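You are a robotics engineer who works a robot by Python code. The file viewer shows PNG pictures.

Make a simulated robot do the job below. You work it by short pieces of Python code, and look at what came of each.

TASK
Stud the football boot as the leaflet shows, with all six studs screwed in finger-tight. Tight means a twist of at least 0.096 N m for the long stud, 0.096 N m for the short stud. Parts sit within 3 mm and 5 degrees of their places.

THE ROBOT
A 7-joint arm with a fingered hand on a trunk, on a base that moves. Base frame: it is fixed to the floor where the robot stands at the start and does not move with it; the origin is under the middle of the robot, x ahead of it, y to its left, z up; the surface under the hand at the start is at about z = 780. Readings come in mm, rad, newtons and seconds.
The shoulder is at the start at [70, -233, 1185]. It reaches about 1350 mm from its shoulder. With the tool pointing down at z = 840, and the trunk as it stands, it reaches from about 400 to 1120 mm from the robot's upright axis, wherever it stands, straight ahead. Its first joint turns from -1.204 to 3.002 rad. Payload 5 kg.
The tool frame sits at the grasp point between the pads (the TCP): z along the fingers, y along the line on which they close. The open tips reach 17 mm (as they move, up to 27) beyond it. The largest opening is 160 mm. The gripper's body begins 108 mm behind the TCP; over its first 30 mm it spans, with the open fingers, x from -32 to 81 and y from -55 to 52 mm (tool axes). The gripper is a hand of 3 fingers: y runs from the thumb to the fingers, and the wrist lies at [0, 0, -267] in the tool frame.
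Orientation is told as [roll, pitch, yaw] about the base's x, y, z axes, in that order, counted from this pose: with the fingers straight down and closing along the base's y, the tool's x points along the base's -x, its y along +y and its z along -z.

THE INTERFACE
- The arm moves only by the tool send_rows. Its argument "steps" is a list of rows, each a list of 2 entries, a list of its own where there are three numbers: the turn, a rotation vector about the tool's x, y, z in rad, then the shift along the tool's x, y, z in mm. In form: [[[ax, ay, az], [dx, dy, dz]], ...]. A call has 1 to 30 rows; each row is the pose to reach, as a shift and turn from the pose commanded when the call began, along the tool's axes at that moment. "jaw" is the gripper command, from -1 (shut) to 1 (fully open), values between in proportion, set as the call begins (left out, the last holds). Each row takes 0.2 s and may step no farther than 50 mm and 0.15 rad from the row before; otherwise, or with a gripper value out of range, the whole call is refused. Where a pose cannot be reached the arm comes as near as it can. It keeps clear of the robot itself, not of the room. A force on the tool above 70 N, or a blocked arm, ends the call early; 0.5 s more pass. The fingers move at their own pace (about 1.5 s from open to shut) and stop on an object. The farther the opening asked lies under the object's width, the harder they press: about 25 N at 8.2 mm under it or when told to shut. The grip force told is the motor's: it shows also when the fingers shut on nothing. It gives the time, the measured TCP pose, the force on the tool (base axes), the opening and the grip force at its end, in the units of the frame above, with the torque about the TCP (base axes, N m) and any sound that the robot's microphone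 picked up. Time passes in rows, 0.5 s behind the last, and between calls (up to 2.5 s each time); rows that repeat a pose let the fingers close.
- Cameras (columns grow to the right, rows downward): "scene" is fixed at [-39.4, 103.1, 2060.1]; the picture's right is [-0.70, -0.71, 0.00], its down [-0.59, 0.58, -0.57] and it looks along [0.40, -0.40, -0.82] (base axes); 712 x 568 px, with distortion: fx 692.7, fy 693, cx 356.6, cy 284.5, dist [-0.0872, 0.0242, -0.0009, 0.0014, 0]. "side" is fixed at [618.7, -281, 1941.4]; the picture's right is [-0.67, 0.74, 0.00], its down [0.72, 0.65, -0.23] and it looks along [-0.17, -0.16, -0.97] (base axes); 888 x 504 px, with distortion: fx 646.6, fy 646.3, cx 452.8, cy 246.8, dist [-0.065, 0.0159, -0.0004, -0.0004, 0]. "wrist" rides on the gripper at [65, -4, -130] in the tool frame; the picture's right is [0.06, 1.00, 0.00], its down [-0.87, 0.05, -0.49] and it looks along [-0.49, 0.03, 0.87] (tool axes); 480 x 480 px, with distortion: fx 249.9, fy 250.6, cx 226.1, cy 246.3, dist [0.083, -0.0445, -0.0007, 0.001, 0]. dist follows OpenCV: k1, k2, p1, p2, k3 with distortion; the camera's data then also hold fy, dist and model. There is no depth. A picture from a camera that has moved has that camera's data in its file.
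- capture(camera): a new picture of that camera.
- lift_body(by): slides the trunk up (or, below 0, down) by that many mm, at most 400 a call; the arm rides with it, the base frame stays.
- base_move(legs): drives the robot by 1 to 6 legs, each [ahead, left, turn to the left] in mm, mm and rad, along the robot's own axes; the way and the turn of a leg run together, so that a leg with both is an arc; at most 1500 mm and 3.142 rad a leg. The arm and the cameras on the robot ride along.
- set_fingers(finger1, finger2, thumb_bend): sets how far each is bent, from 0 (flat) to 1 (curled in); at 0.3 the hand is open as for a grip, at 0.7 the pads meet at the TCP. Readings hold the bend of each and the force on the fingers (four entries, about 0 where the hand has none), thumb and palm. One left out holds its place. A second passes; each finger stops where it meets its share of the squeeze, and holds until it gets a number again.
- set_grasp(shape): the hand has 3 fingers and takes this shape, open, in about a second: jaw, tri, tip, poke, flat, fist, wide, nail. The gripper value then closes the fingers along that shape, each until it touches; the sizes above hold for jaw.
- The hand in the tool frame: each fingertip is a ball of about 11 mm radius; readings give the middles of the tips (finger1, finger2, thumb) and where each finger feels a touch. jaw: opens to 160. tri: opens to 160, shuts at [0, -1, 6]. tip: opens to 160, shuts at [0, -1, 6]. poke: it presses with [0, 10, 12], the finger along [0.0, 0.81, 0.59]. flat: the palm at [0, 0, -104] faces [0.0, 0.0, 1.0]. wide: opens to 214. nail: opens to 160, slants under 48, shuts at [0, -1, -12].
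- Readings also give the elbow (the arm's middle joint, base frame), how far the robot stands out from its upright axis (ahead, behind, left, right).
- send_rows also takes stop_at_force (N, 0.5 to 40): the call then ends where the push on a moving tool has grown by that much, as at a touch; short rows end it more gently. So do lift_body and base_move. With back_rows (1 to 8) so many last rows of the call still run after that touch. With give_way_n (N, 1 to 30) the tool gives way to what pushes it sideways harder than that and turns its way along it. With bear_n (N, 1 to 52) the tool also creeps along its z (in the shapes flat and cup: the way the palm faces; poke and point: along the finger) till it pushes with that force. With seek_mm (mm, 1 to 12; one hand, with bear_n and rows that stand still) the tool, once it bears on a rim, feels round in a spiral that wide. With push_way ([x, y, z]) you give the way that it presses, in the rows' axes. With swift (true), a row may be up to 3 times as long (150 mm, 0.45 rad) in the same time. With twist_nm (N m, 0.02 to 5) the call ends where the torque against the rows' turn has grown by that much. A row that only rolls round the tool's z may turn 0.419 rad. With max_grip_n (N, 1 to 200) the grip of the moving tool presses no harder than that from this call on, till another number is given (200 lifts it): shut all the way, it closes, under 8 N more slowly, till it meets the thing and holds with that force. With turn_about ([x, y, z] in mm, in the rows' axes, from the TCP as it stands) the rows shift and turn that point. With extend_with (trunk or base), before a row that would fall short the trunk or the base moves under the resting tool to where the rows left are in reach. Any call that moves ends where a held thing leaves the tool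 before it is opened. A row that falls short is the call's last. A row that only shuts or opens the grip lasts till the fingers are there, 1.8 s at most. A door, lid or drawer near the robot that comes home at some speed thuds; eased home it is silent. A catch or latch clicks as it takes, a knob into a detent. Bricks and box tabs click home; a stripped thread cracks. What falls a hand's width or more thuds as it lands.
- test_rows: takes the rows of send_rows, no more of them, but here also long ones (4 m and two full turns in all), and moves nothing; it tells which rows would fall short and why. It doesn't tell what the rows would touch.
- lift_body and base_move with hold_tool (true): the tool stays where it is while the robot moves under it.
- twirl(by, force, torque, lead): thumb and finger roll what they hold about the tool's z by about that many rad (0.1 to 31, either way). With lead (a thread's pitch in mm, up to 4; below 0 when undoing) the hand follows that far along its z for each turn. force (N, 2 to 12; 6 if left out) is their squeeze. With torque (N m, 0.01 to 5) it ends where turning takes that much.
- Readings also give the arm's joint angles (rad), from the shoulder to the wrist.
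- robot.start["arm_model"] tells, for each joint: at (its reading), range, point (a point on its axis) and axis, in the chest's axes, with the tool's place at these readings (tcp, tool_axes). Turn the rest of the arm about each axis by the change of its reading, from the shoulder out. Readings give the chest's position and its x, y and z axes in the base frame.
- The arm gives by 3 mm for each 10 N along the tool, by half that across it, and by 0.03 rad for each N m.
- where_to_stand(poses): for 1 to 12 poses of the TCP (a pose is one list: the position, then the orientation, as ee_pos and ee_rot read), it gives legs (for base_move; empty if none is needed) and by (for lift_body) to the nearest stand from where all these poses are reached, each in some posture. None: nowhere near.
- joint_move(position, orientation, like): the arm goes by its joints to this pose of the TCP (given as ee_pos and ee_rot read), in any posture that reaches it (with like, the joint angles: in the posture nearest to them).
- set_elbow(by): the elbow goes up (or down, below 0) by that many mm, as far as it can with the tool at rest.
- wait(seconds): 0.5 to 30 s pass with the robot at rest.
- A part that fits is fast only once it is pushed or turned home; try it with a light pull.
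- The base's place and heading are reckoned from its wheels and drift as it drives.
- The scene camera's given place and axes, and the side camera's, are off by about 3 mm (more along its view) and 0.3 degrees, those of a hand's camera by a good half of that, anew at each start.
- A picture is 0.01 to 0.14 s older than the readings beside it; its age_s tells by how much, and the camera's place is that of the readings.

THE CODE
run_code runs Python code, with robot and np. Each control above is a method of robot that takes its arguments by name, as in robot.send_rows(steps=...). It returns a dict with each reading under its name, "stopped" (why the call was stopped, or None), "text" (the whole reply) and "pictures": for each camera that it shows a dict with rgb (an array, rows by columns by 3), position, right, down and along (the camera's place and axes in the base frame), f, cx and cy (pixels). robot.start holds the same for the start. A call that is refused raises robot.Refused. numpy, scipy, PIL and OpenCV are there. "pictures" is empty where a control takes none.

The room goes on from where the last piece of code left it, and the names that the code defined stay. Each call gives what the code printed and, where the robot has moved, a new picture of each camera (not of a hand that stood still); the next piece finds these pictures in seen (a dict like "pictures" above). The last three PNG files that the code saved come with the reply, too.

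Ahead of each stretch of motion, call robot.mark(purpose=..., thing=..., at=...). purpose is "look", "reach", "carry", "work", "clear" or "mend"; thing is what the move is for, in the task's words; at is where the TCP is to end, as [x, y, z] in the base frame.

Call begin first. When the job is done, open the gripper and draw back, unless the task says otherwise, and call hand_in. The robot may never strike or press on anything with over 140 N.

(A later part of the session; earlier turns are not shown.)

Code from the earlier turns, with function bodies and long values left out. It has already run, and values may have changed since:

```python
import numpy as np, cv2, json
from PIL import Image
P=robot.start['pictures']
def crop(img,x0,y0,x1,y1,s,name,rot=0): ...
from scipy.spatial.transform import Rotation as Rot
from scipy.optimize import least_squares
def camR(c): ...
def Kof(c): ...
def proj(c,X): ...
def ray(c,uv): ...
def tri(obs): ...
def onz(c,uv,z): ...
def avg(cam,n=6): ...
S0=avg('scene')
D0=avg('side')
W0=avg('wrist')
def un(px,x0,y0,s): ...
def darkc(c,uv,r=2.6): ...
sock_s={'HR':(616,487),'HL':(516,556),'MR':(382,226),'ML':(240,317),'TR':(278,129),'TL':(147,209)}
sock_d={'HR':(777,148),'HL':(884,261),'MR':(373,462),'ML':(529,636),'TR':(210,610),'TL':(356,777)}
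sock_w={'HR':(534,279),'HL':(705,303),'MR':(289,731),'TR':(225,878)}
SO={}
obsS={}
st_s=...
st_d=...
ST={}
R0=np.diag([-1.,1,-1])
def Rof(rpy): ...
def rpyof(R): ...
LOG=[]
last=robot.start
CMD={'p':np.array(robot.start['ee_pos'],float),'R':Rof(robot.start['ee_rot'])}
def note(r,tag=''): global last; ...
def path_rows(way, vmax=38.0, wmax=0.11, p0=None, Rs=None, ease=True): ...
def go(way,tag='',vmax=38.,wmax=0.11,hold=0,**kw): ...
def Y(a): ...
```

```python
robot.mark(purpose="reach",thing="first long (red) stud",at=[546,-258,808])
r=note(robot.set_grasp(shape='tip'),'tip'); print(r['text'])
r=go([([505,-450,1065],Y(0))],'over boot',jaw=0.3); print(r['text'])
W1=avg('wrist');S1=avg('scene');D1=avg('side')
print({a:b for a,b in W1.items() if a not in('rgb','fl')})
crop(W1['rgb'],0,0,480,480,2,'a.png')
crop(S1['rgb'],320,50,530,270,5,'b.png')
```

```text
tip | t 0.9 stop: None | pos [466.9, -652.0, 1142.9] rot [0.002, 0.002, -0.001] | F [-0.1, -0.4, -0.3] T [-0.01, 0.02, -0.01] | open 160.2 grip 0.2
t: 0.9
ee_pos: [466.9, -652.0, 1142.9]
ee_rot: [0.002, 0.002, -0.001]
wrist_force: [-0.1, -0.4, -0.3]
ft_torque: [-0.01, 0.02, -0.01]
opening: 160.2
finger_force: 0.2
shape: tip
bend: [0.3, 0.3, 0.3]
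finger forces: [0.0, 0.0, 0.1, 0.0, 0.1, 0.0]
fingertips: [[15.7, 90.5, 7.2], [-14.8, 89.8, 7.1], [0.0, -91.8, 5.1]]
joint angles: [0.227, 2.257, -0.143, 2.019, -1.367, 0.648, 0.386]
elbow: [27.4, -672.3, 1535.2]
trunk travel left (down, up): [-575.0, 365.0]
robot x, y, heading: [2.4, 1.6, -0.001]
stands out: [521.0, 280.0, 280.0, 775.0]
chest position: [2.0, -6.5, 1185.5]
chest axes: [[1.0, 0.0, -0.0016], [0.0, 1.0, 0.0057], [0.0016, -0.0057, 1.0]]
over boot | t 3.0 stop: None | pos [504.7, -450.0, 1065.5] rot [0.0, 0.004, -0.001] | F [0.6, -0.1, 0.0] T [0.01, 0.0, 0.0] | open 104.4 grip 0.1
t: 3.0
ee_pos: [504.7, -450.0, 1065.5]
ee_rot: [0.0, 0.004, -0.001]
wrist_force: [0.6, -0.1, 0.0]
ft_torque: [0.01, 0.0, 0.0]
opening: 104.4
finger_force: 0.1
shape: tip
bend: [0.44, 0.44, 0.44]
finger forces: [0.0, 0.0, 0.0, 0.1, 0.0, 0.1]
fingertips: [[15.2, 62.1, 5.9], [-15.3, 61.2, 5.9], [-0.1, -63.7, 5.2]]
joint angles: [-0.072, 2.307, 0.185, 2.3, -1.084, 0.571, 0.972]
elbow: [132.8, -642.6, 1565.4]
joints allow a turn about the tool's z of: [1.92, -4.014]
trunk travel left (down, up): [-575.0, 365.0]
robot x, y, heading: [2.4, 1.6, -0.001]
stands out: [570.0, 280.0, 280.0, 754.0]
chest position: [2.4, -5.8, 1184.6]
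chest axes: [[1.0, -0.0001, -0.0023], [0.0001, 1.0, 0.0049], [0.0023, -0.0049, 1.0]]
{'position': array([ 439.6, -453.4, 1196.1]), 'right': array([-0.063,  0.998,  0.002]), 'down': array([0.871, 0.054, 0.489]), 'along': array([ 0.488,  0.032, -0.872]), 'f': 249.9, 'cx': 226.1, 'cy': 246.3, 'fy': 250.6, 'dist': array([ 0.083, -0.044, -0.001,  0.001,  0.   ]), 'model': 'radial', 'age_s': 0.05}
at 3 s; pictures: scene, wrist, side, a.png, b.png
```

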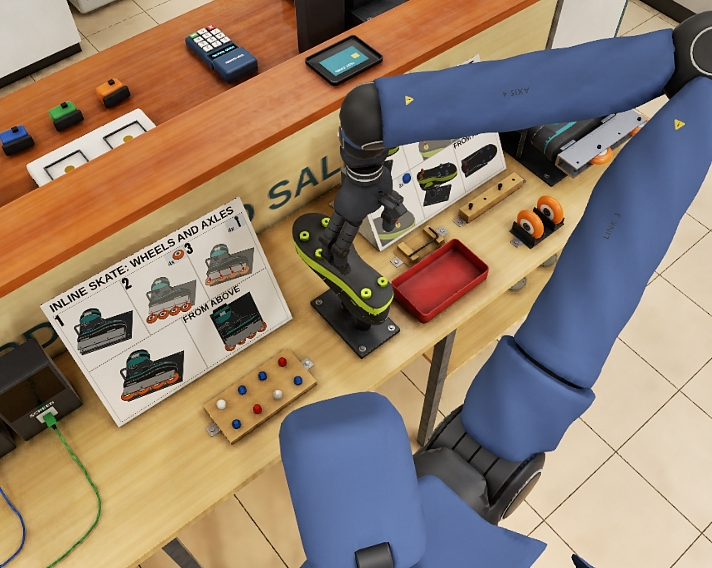

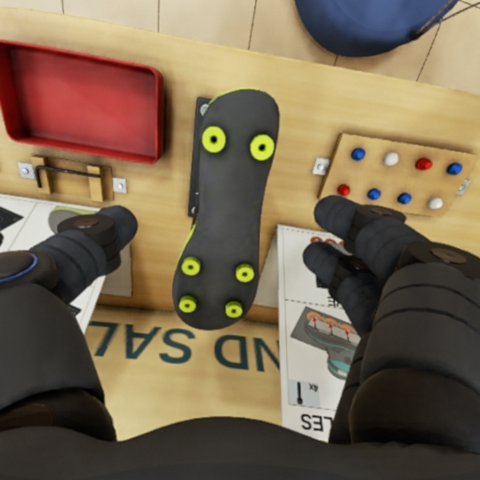

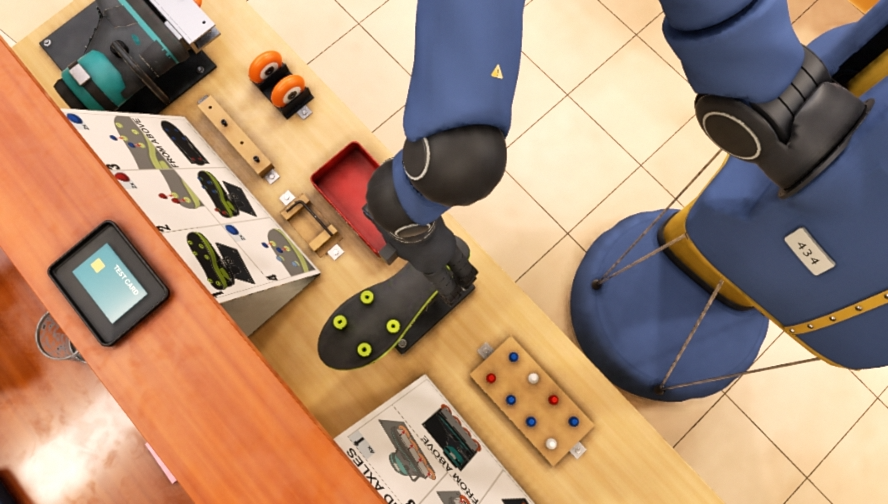

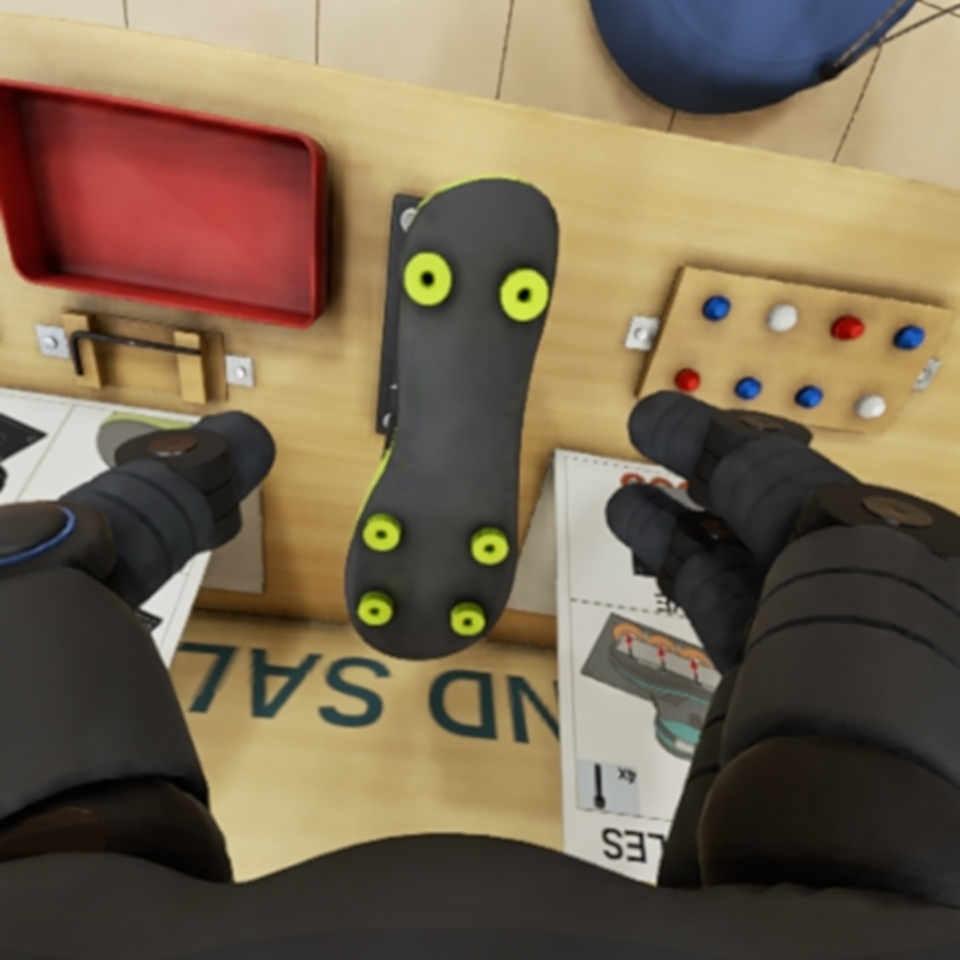

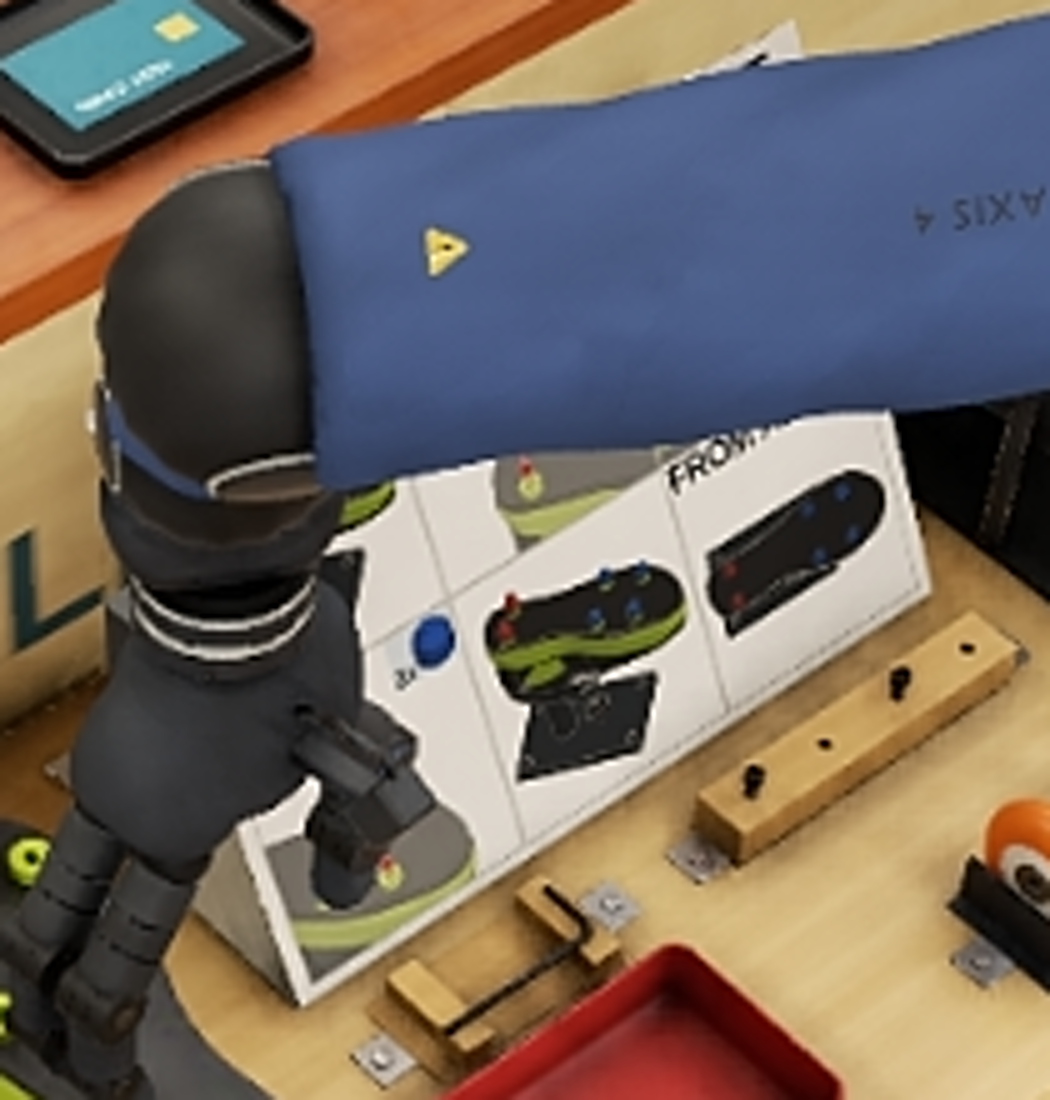

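```python
print(W0['position'],W0['right'],W0['down'],W0['along'])
def camtool(c,r):
    R=Rof(r['ee_rot']); return R.T@(c['position']-np.array(r['ee_pos'])), camR(c)@R
print(camtool(P['wrist'],robot.start)); print(camtool(W0,robot.start)); print(camtool(W1,last))
print(robot.capture(camera='wrist').keys())
sw1={'HR':(427,278),'HL':(524,294),'MR':(381,535),'ML':(490,548),'TR':(374,611),'TL':(468,622)}
for k in sw1:
    w=darkc(W1,un(sw1[k],0,0,2),3.5 if k[0]=='H' else 2.6); obsS[k].append((W1,w))
    print(k,w,tri(obsS[k]))
    if k in sock_w: print('   wrist only',tri(obsS[k][2:]))
```

```text
[ 399.9 -655.8 1272.9] [-0.063  0.998 -0.001] [0.87  0.055 0.49 ] [ 0.489  0.03  -0.872]
(array([  67.557,   -3.507, -130.272]), array([[ 0.064,  0.998,  0.003],
       [-0.869,  0.057, -0.492],
       [-0.491,  0.029,  0.871]]))
(array([  67.557,   -3.507, -130.272]), array([[ 0.064,  0.998,  0.003],
       [-0.869,  0.057, -0.492],
       [-0.491,  0.029,  0.871]]))
(array([  65.618,   -3.465, -130.339]), array([[ 0.064,  0.998, -0.001],
       [-0.869,  0.055, -0.493],
       [-0.491,  0.033,  0.87 ]]))
dict_keys(['stopped', 'text', 'taken', 'pictures'])
HR [213.323 138.938] (array([ 464.918, -462.053,  968.829]), [np.float64(1.718004801346854), np.float64(1.8723895912718838), np.float64(1.5059472723033664), np.float64(0.69061898303495)])
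   wrist only (array([ 465.266, -462.082,  966.284]), [np.float64(0.6402705771679847), np.float64(0.6402705771679191)])
HL [261.539 147.125] (array([ 468.587, -421.172,  968.73 ]), [np.float64(1.4151681134862808), np.float64(1.88258982019204), np.float64(1.292443862192901), np.float64(0.8439052127783427)])
   wrist only (array([ 469.148, -420.766,  966.17 ]), [np.float64(0.6253427846602655), np.float64(0.6253427846604247)])
MR [190.086 266.768] (array([ 593.929, -482.477,  968.61 ]), [np.float64(1.5019055465330036), np.float64(1.6823187868952627), np.float64(1.5107666897267766), np.float64(0.7322167444397789)])
   wrist only (array([ 594.767, -482.836,  967.082]), [np.float64(0.8933995771104576), np.float64(0.8933995771107383)])
ML [244.307 273.815] (array([ 598.72 , -422.014,  971.471]), [np.float64(0.9481582088527498), np.float64(0.9169658018440744), np.float64(1.0194891791526606)])
TR [186.793 305.277] (array([ 649.039, -486.598,  968.719]), [np.float64(1.7442793574703432), np.float64(1.7684751364669231), np.float64(1.6077139775897493), np.float64(0.7628047165617001)])
   wrist only (array([ 650.05 , -487.041,  967.318]), [np.float64(0.9662986993607658), np.float64(0.9662986993608642)])
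TL [233.298 310.689] (array([ 653.208, -430.081,  971.572]), [np.float64(0.9883478171466237), np.float64(0.9881925307111432), np.float64(1.002897597807443)])
at 3 s; pictures: none, as the robot has not moved
```

```python
r=go([([538,-305,1025],Y(0)),([547,-260,930],Y(0)),([547,-260,850],Y(0))],'above R1',jaw=-0.55); print(r['text'])
W2=avg('wrist');r2=r
print(camtool(W2,last))
crop(W2['rgb'],120,100,400,340,4,'a.png')
```

```text
above R1 | t 6.4 stop: None | pos [545.8, -258.0, 850.4] rot [0.0, 0.0, -0.001] | F [0.0, -0.6, 0.3] T [-0.02, 0.01, 0.01] | open 36.2 grip 0.1
t: 6.4
ee_pos: [545.8, -258.0, 850.4]
ee_rot: [0.0, 0.0, -0.001]
wrist_force: [0.0, -0.6, 0.3]
ft_torque: [-0.02, 0.01, 0.01]
opening: 36.2
finger_force: 0.1
shape: tip
bend: [0.61, 0.61, 0.61]
finger forces: [0.1, 0.0, 0.0, 0.1, 0.0, 0.1]
fingertips: [[14.6, 28.2, 6.1], [-14.3, 29.2, 5.7], [0.0, -29.7, 5.4]]
joint angles: [-0.836, 2.433, 0.656, 2.365, -0.939, 0.122, 1.443]
elbow: [417.5, -580.9, 1459.3]
joints allow a turn about the tool's z of: [1.571, -4.363]
trunk travel left (down, up): [-575.0, 365.0]
robot x, y, heading: [2.4, 1.6, -0.001]
stands out: [595.0, 280.0, 280.0, 685.0]
chest position: [4.2, -5.1, 1184.6]
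chest axes: [[1.0, 0.0, -0.0036], [0.0, 1.0, 0.0042], [0.0036, -0.0042, 1.0]]
(array([  64.798,   -2.465, -129.8  ]), array([[ 0.064,  0.998,  0.001],
       [-0.869,  0.056, -0.491],
       [-0.49 ,  0.031,  0.871]]))
at 6 s; pictures: scene, wrist, side, a.png
```

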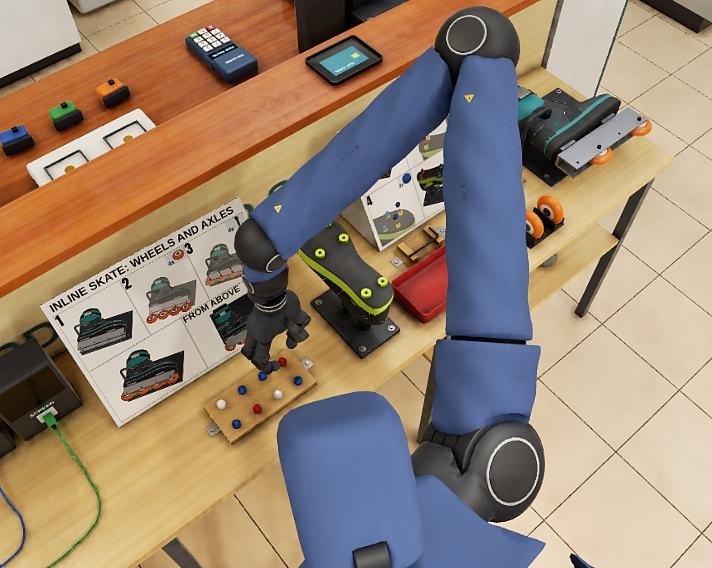

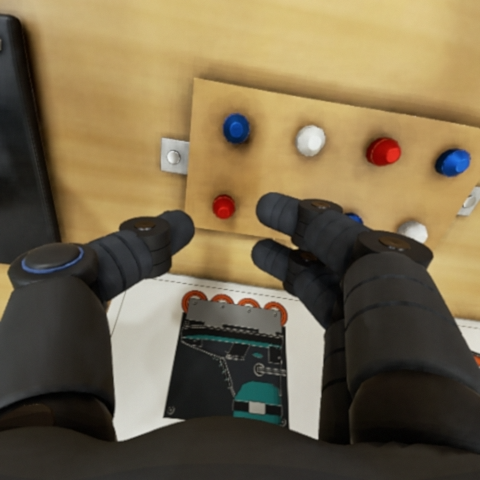

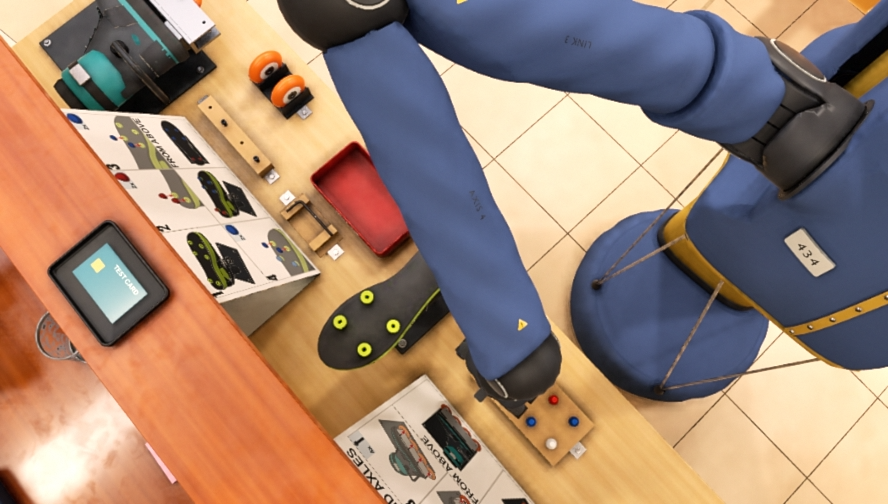

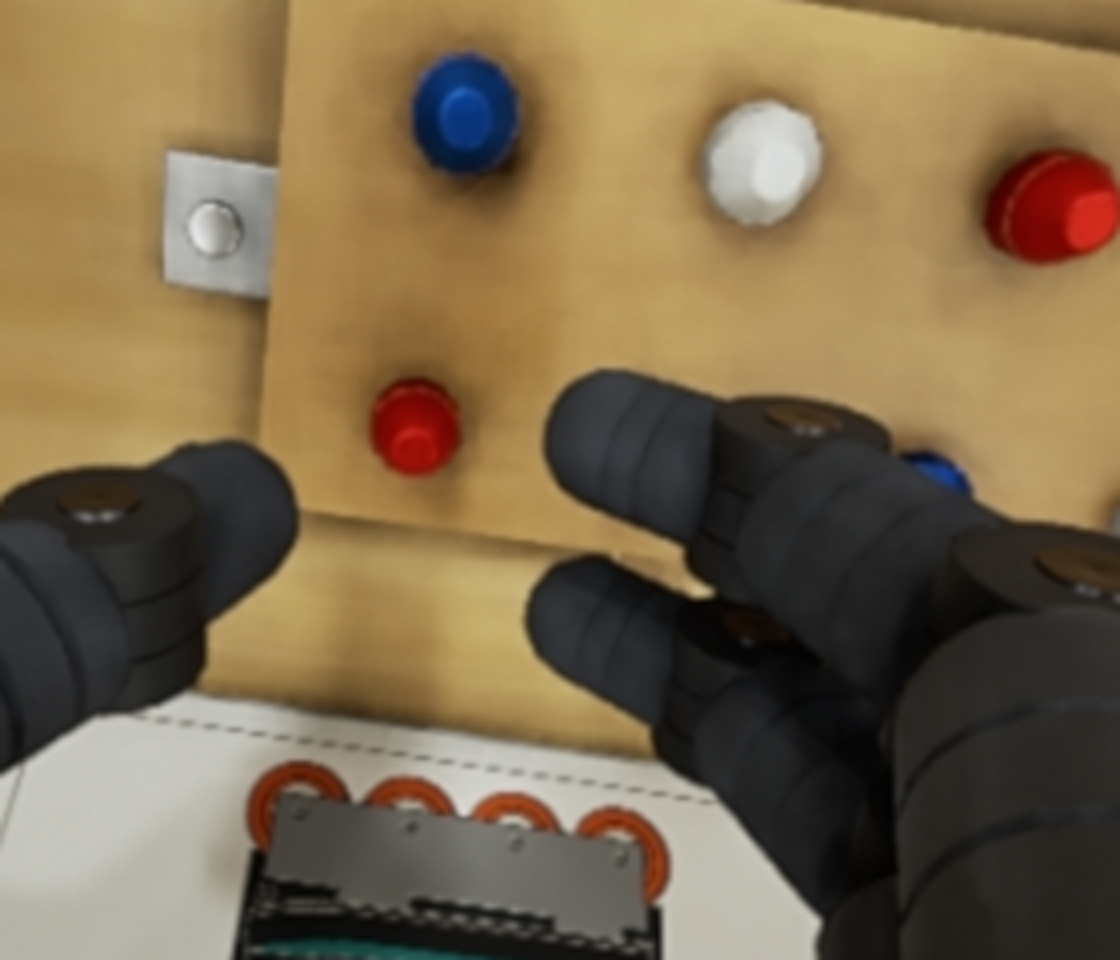

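```python
crop(W2['rgb'],355,125,480,195,9,'a.png')
crop(W2['rgb'],195,100,275,230,8,'b.png')
crop(W1['rgb'],310,125,480,225,7,'c.png')
```

```text
at 6 s; pictures: a.png, b.png, c.png
```

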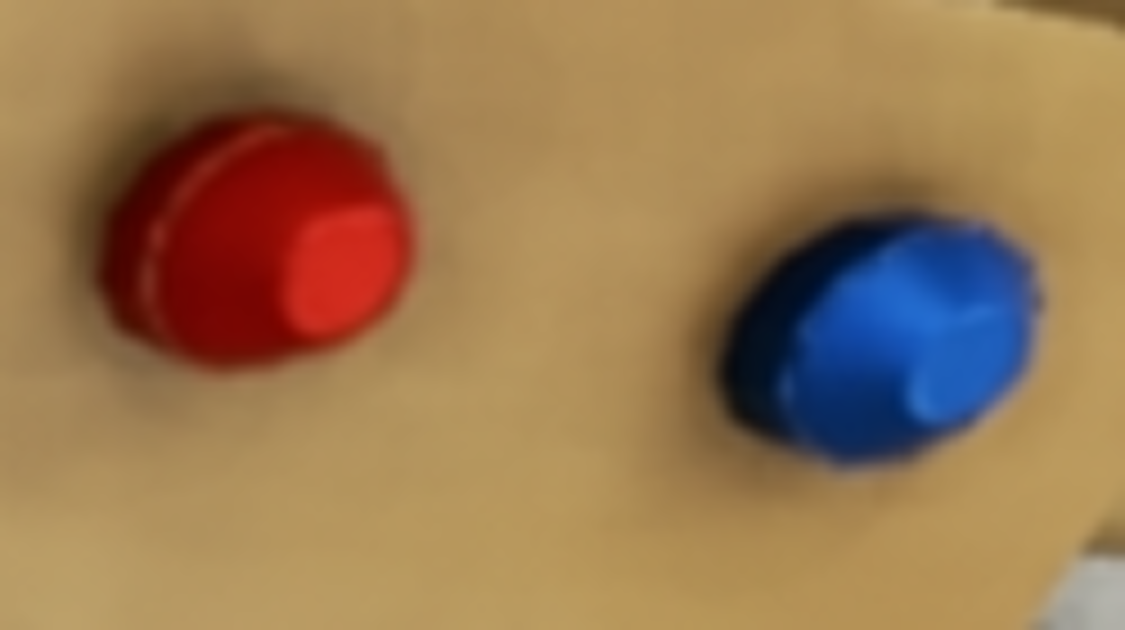

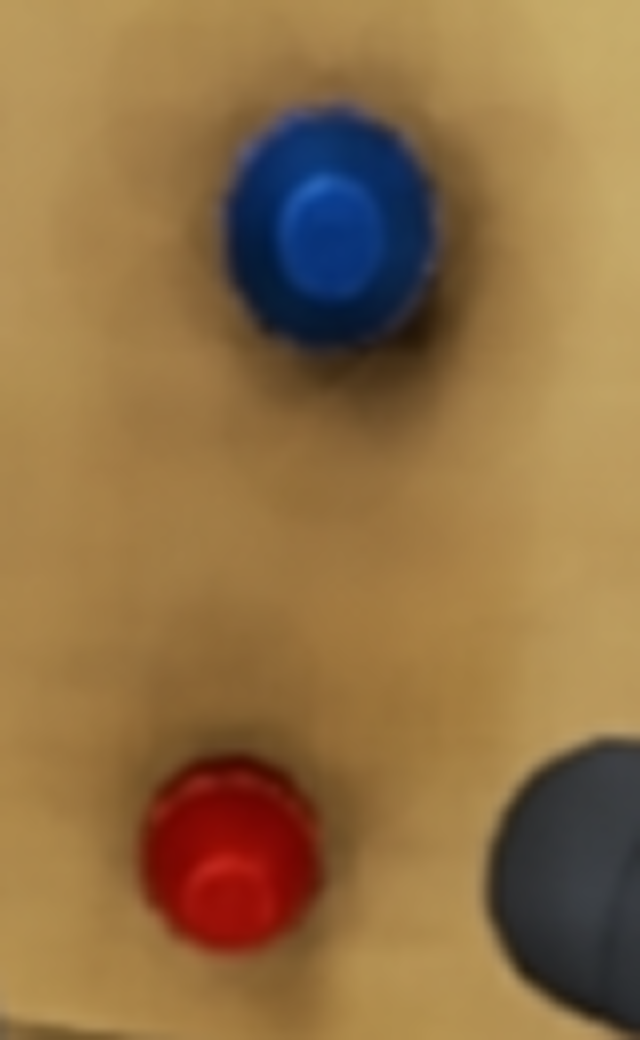

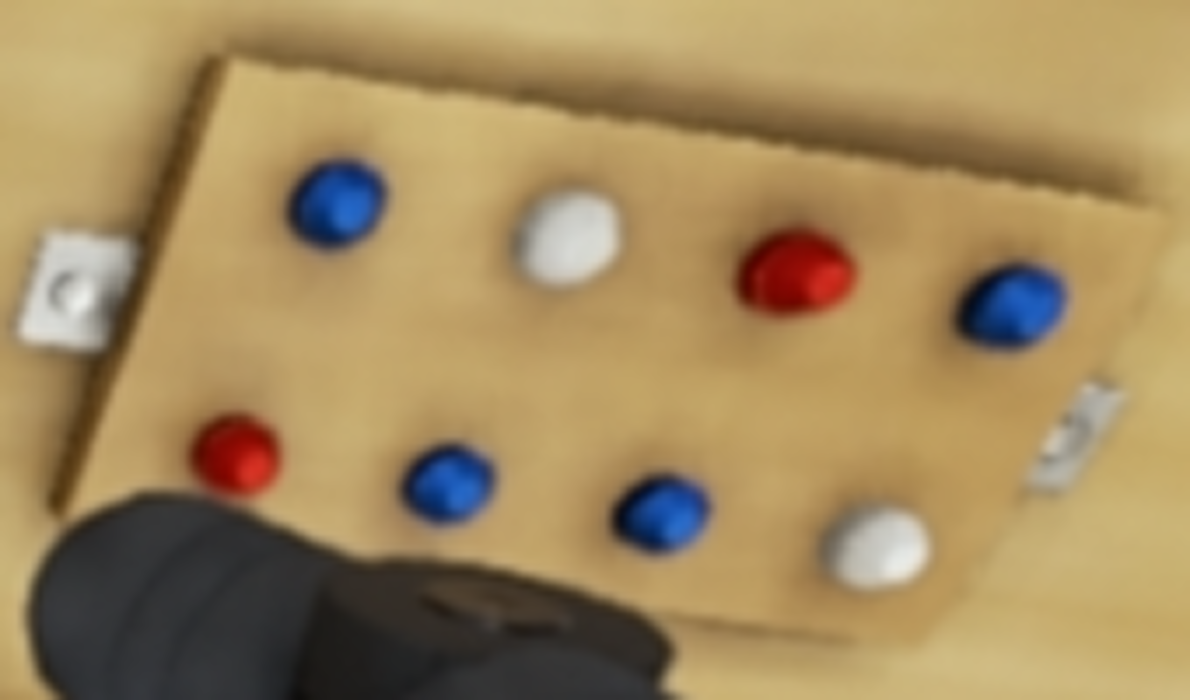

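```python
from scipy.spatial import ConvexHull
from scipy.ndimage import map_coordinates, gaussian_filter
def chroma(c,col):
    f=c['fl'] if 'fl' in c else c['rgb'].astype(np.float32)
    R,G,B=f[...,0],f[...,1],f[...,2]
    if col=='R': return G-0.25*R*0      # wood is green-bright, red stud is not
    if col=='B': return R
    if col=='Y': return -G
def contour(c,uv,col,rad,n=48):
    g=chroma(c,col); pts=[]
    for a in np.linspace(0,2*np.pi,n,endpoint=False):
        rr=np.arange(rad*0.55,rad*1.7,0.1); xs=uv[0]+rr*np.cos(a); ys=uv[1]+rr*np.sin(a)
        v=map_coordinates(g,[ys,xs],order=3,mode='nearest'); dv=np.gradient(v)
        dv=np.convolve(dv,np.ones(9)/9,'same'); i=np.argmax(dv[5:-5])+5
        pts.append((xs[i],ys[i]))
    return np.array(pts)
TH=np.linspace(0,2*np.pi,40,endpoint=False)
def circ(X,r): return np.c_[X[0]+r*np.cos(TH),X[1]+r*np.sin(TH),np.full(len(TH),X[2])]
def hulld(pp,pts):
    h=ConvexHull(pp); return (pts@h.equations[:,:2].T+h.equations[:,2]).max(1)
def studpts(x,y,z0,Rr,hc,r,H): return np.r_[circ([x,y,z0],Rr),circ([x,y,z0+hc],Rr),circ([x,y,z0+H],r)]
con={}
for nm,c,lst in [('W2',W2,{'R1':((223.7,206.5),11.5),'B1':((236,128.5),14),'R2':((383.5,151.5),15.5),'B4':((452.5,162.5),15.5)}),
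   ('W1',W1,{k:(un(v,310,125,7),6.6) for k,v in {'R1':(237,455),'B1':(338,203),'B2':(449,484),'B3':(662,514),'R2':(797,273),'B4':(1012,307)}.items()})]:
    for k,(uv,rad) in lst.items(): con[(nm,k)]=(c,contour(c,uv,k[0],rad))
tops={'R1':un((230,900),195,100,8),'B1':un((330,238),195,100,8),'R2':un((345,270),355,125,9),'B4':un((972,366),355,125,9)}
keys=['R1','B1','B2','B3','R2','B4']
def res(p):
    z0,Rr,hcR,hcB,rR,rB,HR,HB=p[:8];out=[]
    for (nm,k),(c,pts) in con.items():
        i=keys.index(k);x,y=p[8+2*i:10+2*i]
        a=(hcR,rR,HR) if k[0]=='R' else (hcB,rB,HB)
        out.append(hulld(proj(c,studpts(x,y,z0,Rr,*a)),pts))
        if nm=='W2': out.append(3*(proj(c,[x,y,z0+a[2]])[0]-tops[k]))
    out.append([(rR-4.2)*3,(rB-4.2)*3])
    return np.concatenate(out)
p0=np.r_[790,8.5,5,5,4.2,4.2,16,12,np.concatenate([ST[k][:2] for k in keys])]
s=least_squares(res,p0,loss='soft_l1',f_scale=0.4);print(s.x[:8]);print({k:s.x[8+2*i:10+2*i] for i,k in enumerate(keys)},np.std(s.fun))
fit=s.x
im=cv2.resize(W2['rgb'][100:230,195:480],None,fx=4,fy=4,interpolation=cv2.INTER_CUBIC)
for k in tops:
    i=keys.index(k);a=(fit[2],fit[4],fit[6]) if k[0]=='R' else (fit[3],fit[5],fit[7])
    for q in proj(W2,studpts(*fit[8+2*i:10+2*i],fit[0],fit[1],*a)):
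        cv2.circle(im,(int(round((q[0]-195+.5)*4-.5)),int(round((q[1]-100+.5)*4-.5))),1,(0,255,0),-1)
Image.fromarray(im).save('a.png')
for a,b in [((194,77),un((232,57),310,125,7)),(un((213,228),120,100,4),un((74,293),310,125,7))]:
    print(tri([(W2,a),(W1,b)]))
print('tips',proj(W2,np.array(r2['ee_pos'])+np.array(r2['fingertips'])@Rof(r2['ee_rot']).T))
```

```text
[792.577   8.519   8.186   6.846   4.451   3.959  16.948  12.596]
{'R1': array([ 548.893, -258.362]), 'B1': array([ 495.163, -253.478]), 'B2': array([ 552.67 , -208.507]), 'B3': array([ 557.184, -158.445]), 'R2': array([ 504.229, -153.492]), 'B4': array([ 508.809, -103.34 ])} 0.5143586556108405
(array([ 468.705, -281.138,  789.516]), [np.float64(0.8051117774173172), np.float64(0.8051117774172691)])
(array([ 517.873, -298.203,  781.91 ]), [np.float64(0.4874857971937303), np.float64(0.4874857971937056)])
tips [[274.083 208.768]
 [268.389 252.56 ]
 [173.415 226.569]]
at 6 s; pictures: a.png
```

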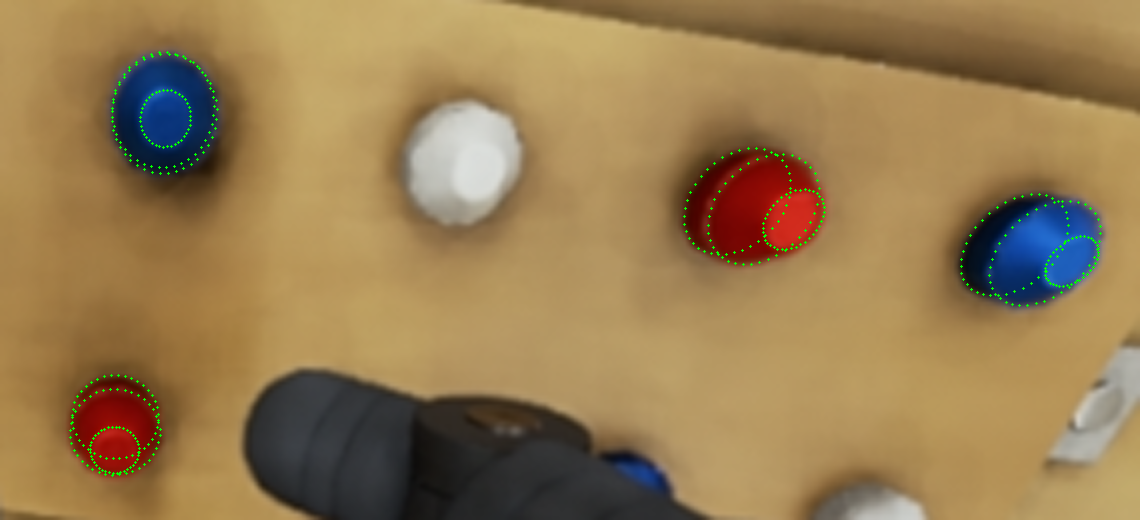

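```python
for tag,r in LOG:
    if 'wrist' in r['pictures']:
        c=r['pictures']['wrist'];print(tag,c['position'],camtool(c,r)[0],Rot.from_matrix(camtool(c,r)[1].T@camtool(W2,r2)[1]).as_rotvec())
print(W1['position'],W2['position'],seen['wrist']['position'])
print(robot.test_rows(steps=[[[0,0,0],[0,0,0]]])['text'])
im=cv2.resize(W2['rgb'][170:290,140:320],None,fx=6,fy=6,interpolation=cv2.INTER_CUBIC)
for t in r2['fingertips']:
    X=np.array(r2['ee_pos'])+Rof(r2['ee_rot'])@np.array(t); o=W2['position'];d=X-o;L=np.linalg.norm(d);d/=L
    u=np.cross(d,[0,1,0]);u/=np.linalg.norm(u);v=np.cross(d,u)
    for q in proj(W2,X+11*(np.outer(np.cos(TH),u)+np.outer(np.sin(TH),v))):
        cv2.circle(im,(int(round((q[0]-140+.5)*6-.5)),int(round((q[1]-170+.5)*6-.5))),1,(0,255,0),-1)
Image.fromarray(np.clip(255*(im/255.)**0.6,0,255).astype(np.uint8)).save('a.png')
```

```text
[ 439.6 -453.4 1196.1] [ 481.  -260.4  980.2] [ 481.  -260.4  980.2]
every row is in reach
fingertips at the last pose, as now bent (base frame): [[530.0, -231.0, 845.0], [560.0, -230.0, 845.0], [545.0, -289.0, 846.0]]
at 6 s; pictures: scene, wrist, side, a.png
```

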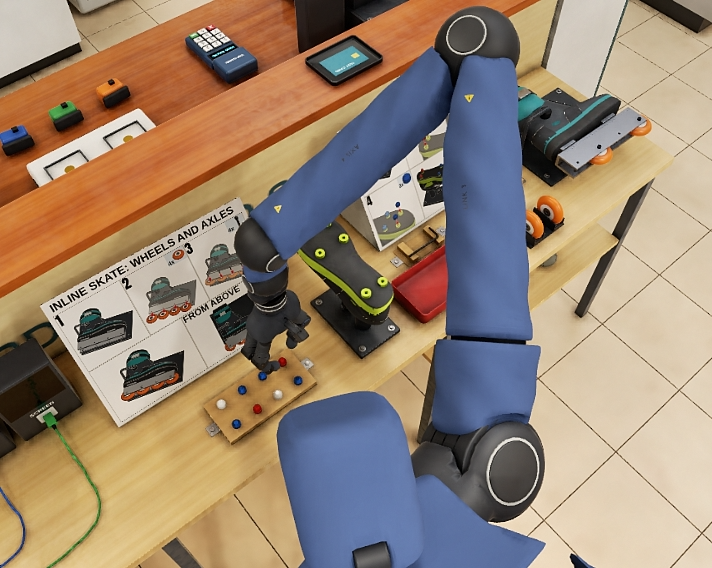

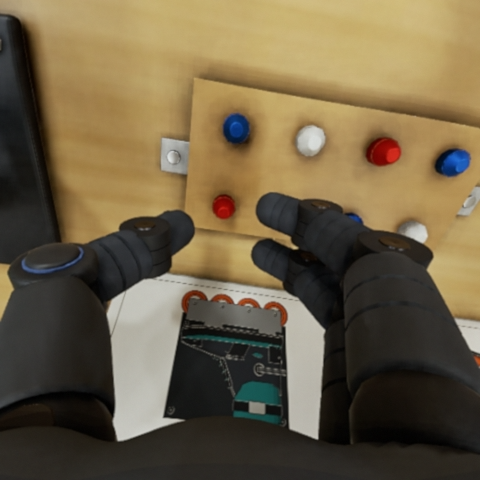

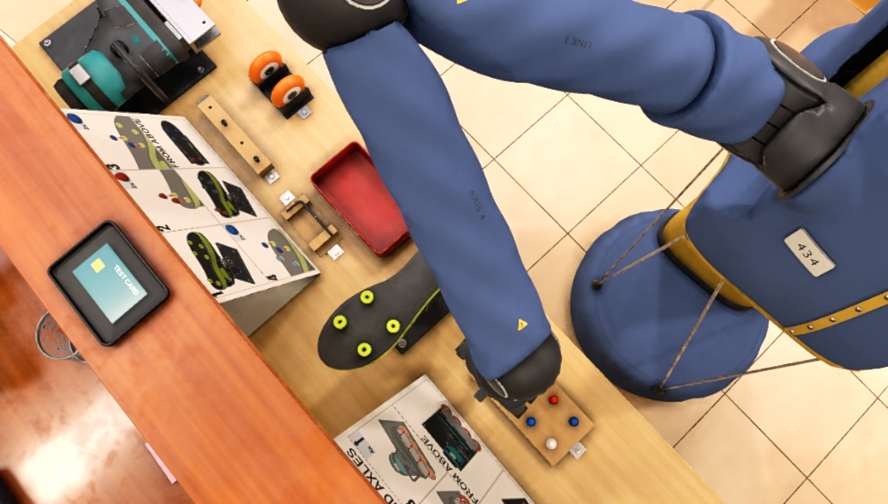

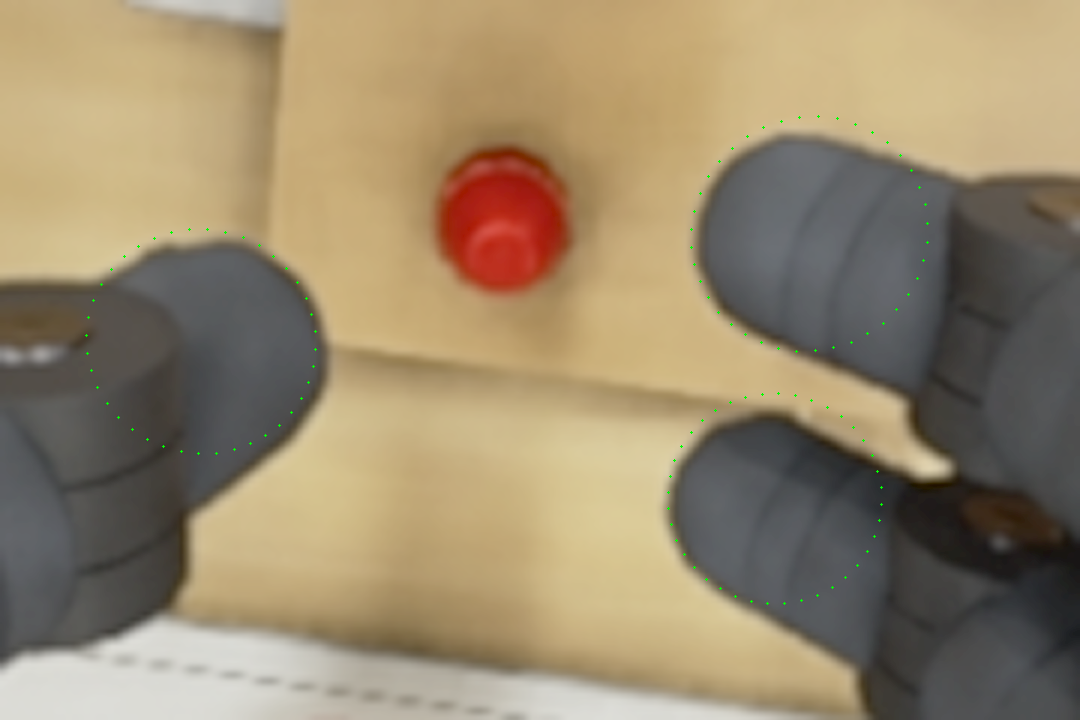

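```python
CT=np.array([65.3,-3.3,-130.1]); CR=camtool(W2,r2)[1]
def campose(c):
    R=CR.T@camR(c); R=R.T   # tool axes in base
    return np.array(c['position'])-R@CT,R
def rel(d,rv=(0,0,0)):   # target given as a base-axes shift from the commanded pose
    return (CMD['p']+np.array(d,float),Rot.from_rotvec(rv).as_matrix()@CMD['R'])
print(campose(W2)[0],rpyof(campose(W2)[1]))
r=go([rel([2.3,-3.7,-37])],'down',vmax=14,jaw=-0.7)
rows=[[[0,0,0],[0,0,0.8*(i+1)]] for i in range(12)]
r=note(robot.send_rows(steps=rows,stop_at_force=1.5),'touch');print(r['text'])
W3=avg('wrist');r3=r;print(campose(W3)[0],rpyof(campose(W3)[1]))
crop(W3['rgb'],140,160,320,300,6,'a.png')
```

```text
[ 546.303 -257.165  850.1  ] [ 0.     0.    -0.001]
down | t 7.9 stop: None | pos [548.2, -263.3, 814.3] rot [0.0, 0.0, -0.001] | F [0.9, 0.0, 0.4] T [0.03, 0.02, -0.02] | open 22.8 grip 0.0
touch | t 9.0 stop: stopped in row 3: the force on the tool changed by as much as was asked; the commanded pose now lies on the row's line, as far along as the tool got | pos [548.0, -262.4, 813.8] rot [0.0, 0.0, -0.001] | F [-0.7, -0.3, 1.3] T [0.0, 0.02, 0.01] | open 22.6 grip 0.1
t: 9.0
ee_pos: [548.0, -262.4, 813.8]
ee_rot: [0.0, 0.0, -0.001]
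wrist_force: [-0.7, -0.3, 1.3]
ft_torque: [0.0, 0.02, 0.01]
opening: 22.6
finger_force: 0.1
shape: tip
bend: [0.64, 0.64, 0.64]
finger forces: [0.8, 0.7, 0.1, 0.0, 0.0, 0.0]
fingertips: [[15.2, 22.4, 7.0], [-15.3, 23.0, 6.9], [0.0, -23.6, 5.2]]
touch: [[15.5, 20.2, 18.8], [-14.5, 20.9, 19.1], -]
joint angles: [-0.906, 2.433, 0.639, 2.346, -0.918, 0.056, 1.422]
elbow: [435.6, -581.6, 1433.2]
joints allow a turn about the tool's z of: [1.571, -4.363]
trunk travel left (down, up): [-575.0, 365.0]
robot x, y, heading: [2.4, 1.6, -0.001]
stands out: [601.0, 280.0, 280.0, 685.0]
chest position: [4.2, -5.1, 1184.5]
chest axes: [[1.0, 0.0, -0.0036], [0.0, 1.0, 0.0041], [0.0036, -0.0041, 1.0]]
stopped in row 3: the force on the tool changed by as much as was asked; the commanded pose now lies on the row's line, as far along as the tool got
[ 547.475 -263.082  812.883] [ 0.    -0.001 -0.003]
at 9 s; pictures: scene, wrist, side, a.png
```

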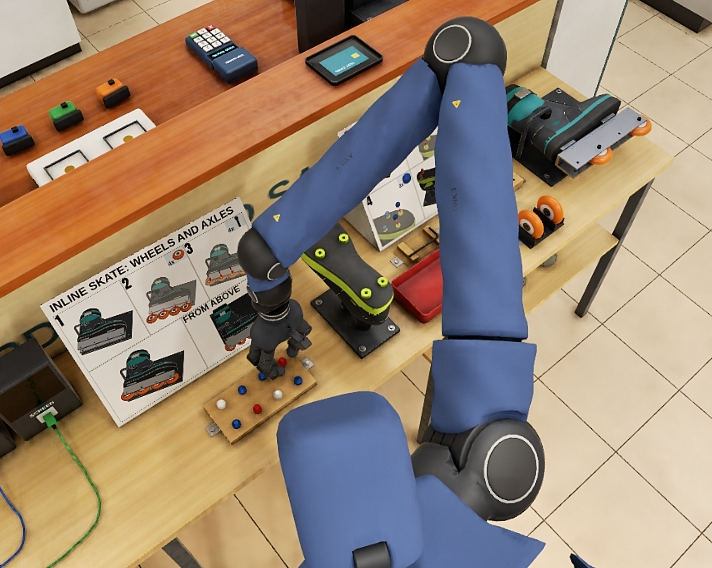

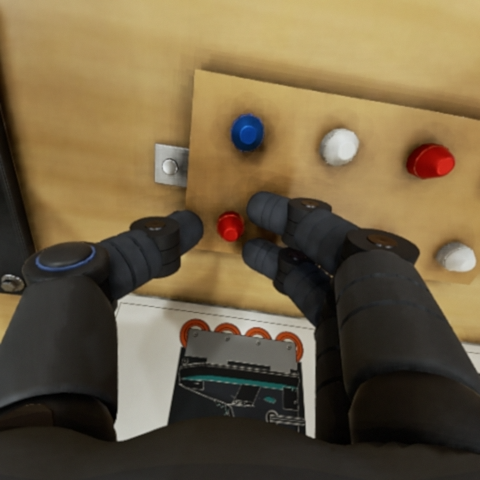

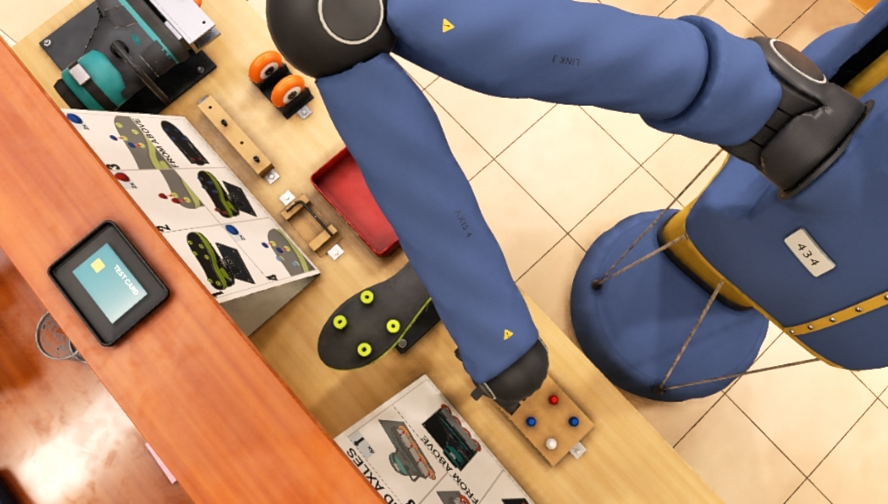

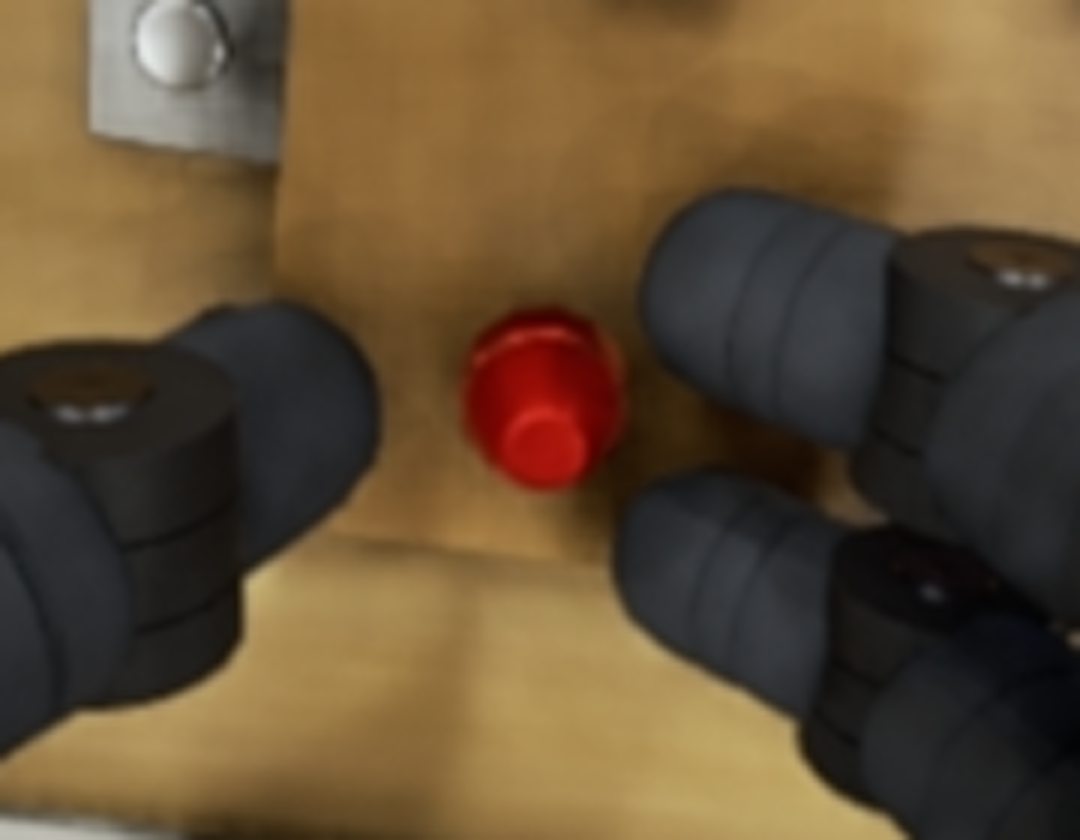

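```python
def toolcam(c):
    d=dict(c); d['position']=CT.copy(); d['right'],d['down'],d['along']=CR; return d
def tcirc(X,r): return circ(X,r)
DIM={'R':(8.5,7.0,4.3,16.0),'B':(8.5,6.0,4.0,12.0)}
def tstud(x,y,zb,col):
    Rr,hc,r,H=DIM[col]; return np.r_[circ([x,y,zb],Rr),circ([x,y,zb-hc],Rr),circ([x,y,zb-H],r)]
def draw(c,ptsets,x0,y0,x1,y1,s,name,gam=0.75):
    im=cv2.resize(c['rgb'][y0:y1,x0:x1],None,fx=s,fy=s,interpolation=cv2.INTER_CUBIC)
    im=np.clip(255*(im/255.)**gam,0,255).astype(np.uint8)
    for pts,colr in ptsets:
        for q in pts: cv2.circle(im,(int(round((q[0]-x0+.5)*s-.5)),int(round((q[1]-y0+.5)*s-.5))),1,colr,-1)
    Image.fromarray(im).save(name)
T3=toolcam(W3)
pts=contour(W3,un((543,400),140,160,6),'R',14)
for zb in (18,19):
    s=least_squares(lambda p:hulld(proj(T3,tstud(p[0],p[1],zb,'R')),pts),[0,3],loss='soft_l1',f_scale=.3);print(zb,s.x,np.std(s.fun))
print('top',onz(T3,un((545,447),140,160,6),3))
draw(W3,[(proj(T3,tstud(*s.x,19,'R')),(0,255,0)),(pts,(255,255,255))],190,190,280,270,10,'a.png')
```

```text
18 [-1.227  3.135] 1.4117218359706032
19 [-1.727  3.146] 1.4016881855734016
top [-1.186  3.45   3.   ]
at 9 s; pictures: a.png
```

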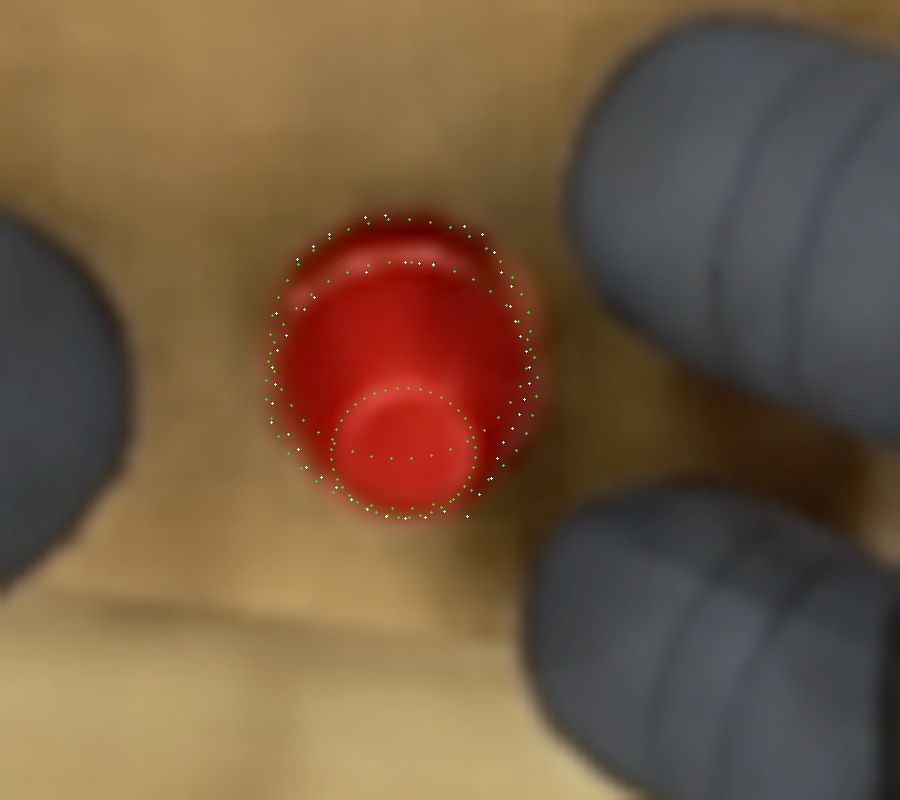

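```python
def sync(dz=0):
    CMD['p']=np.array(last['ee_pos'],float)+[0,0,dz]
Z=[[0,0,0],[0,0,0]]
r=note(robot.send_rows(steps=[Z],jaw=-1,max_grip_n=8),'close');print(r['text'])
W4=avg('wrist');r4=r
crop(W4['rgb'],160,160,320,300,6,'a.png')
```

```text
close | t 10.9 stop: None | pos [548.3, -261.9, 813.9] rot [0.0, 0.0, -0.001] | F [0.7, 2.9, 2.3] T [0.04, -0.07, 0.03] | open 9.1 grip 5.1
t: 10.9
ee_pos: [548.3, -261.9, 813.9]
ee_rot: [0.0, 0.0, -0.001]
wrist_force: [0.7, 2.9, 2.3]
mean force: [0.22, 0.97, 1.16]
ft_torque: [0.04, -0.07, 0.03]
opening: 9.1
finger_force: 5.1
shape: tip
bend: [0.71, 0.7, 0.66]
finger forces: [1.4, 2.7, 0.0, 0.0, 0.4, 0.0]
fingertips: [[15.3, 7.7, 5.2], [-15.2, 8.5, 5.6], [0.1, -18.0, 2.8]]
touch: [[8.1, 4.5, 8.9], [-7.5, 4.9, 9.5], [0.1, -7.3, 5.4]]
joint angles: [-0.906, 2.433, 0.639, 2.346, -0.918, 0.054, 1.422]
elbow: [435.6, -581.6, 1433.2]
joints allow a turn about the tool's z of: [1.571, -4.363]
trunk travel left (down, up): [-575.0, 365.0]
robot x, y, heading: [2.4, 1.6, -0.001]
stands out: [601.0, 280.0, 280.0, 685.0]
chest position: [4.3, -4.8, 1184.5]
chest axes: [[1.0, 0.0001, -0.0037], [0.0, 1.0, 0.0039], [0.0037, -0.0039, 1.0]]
at 11 s; pictures: scene, wrist, side, a.png
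```

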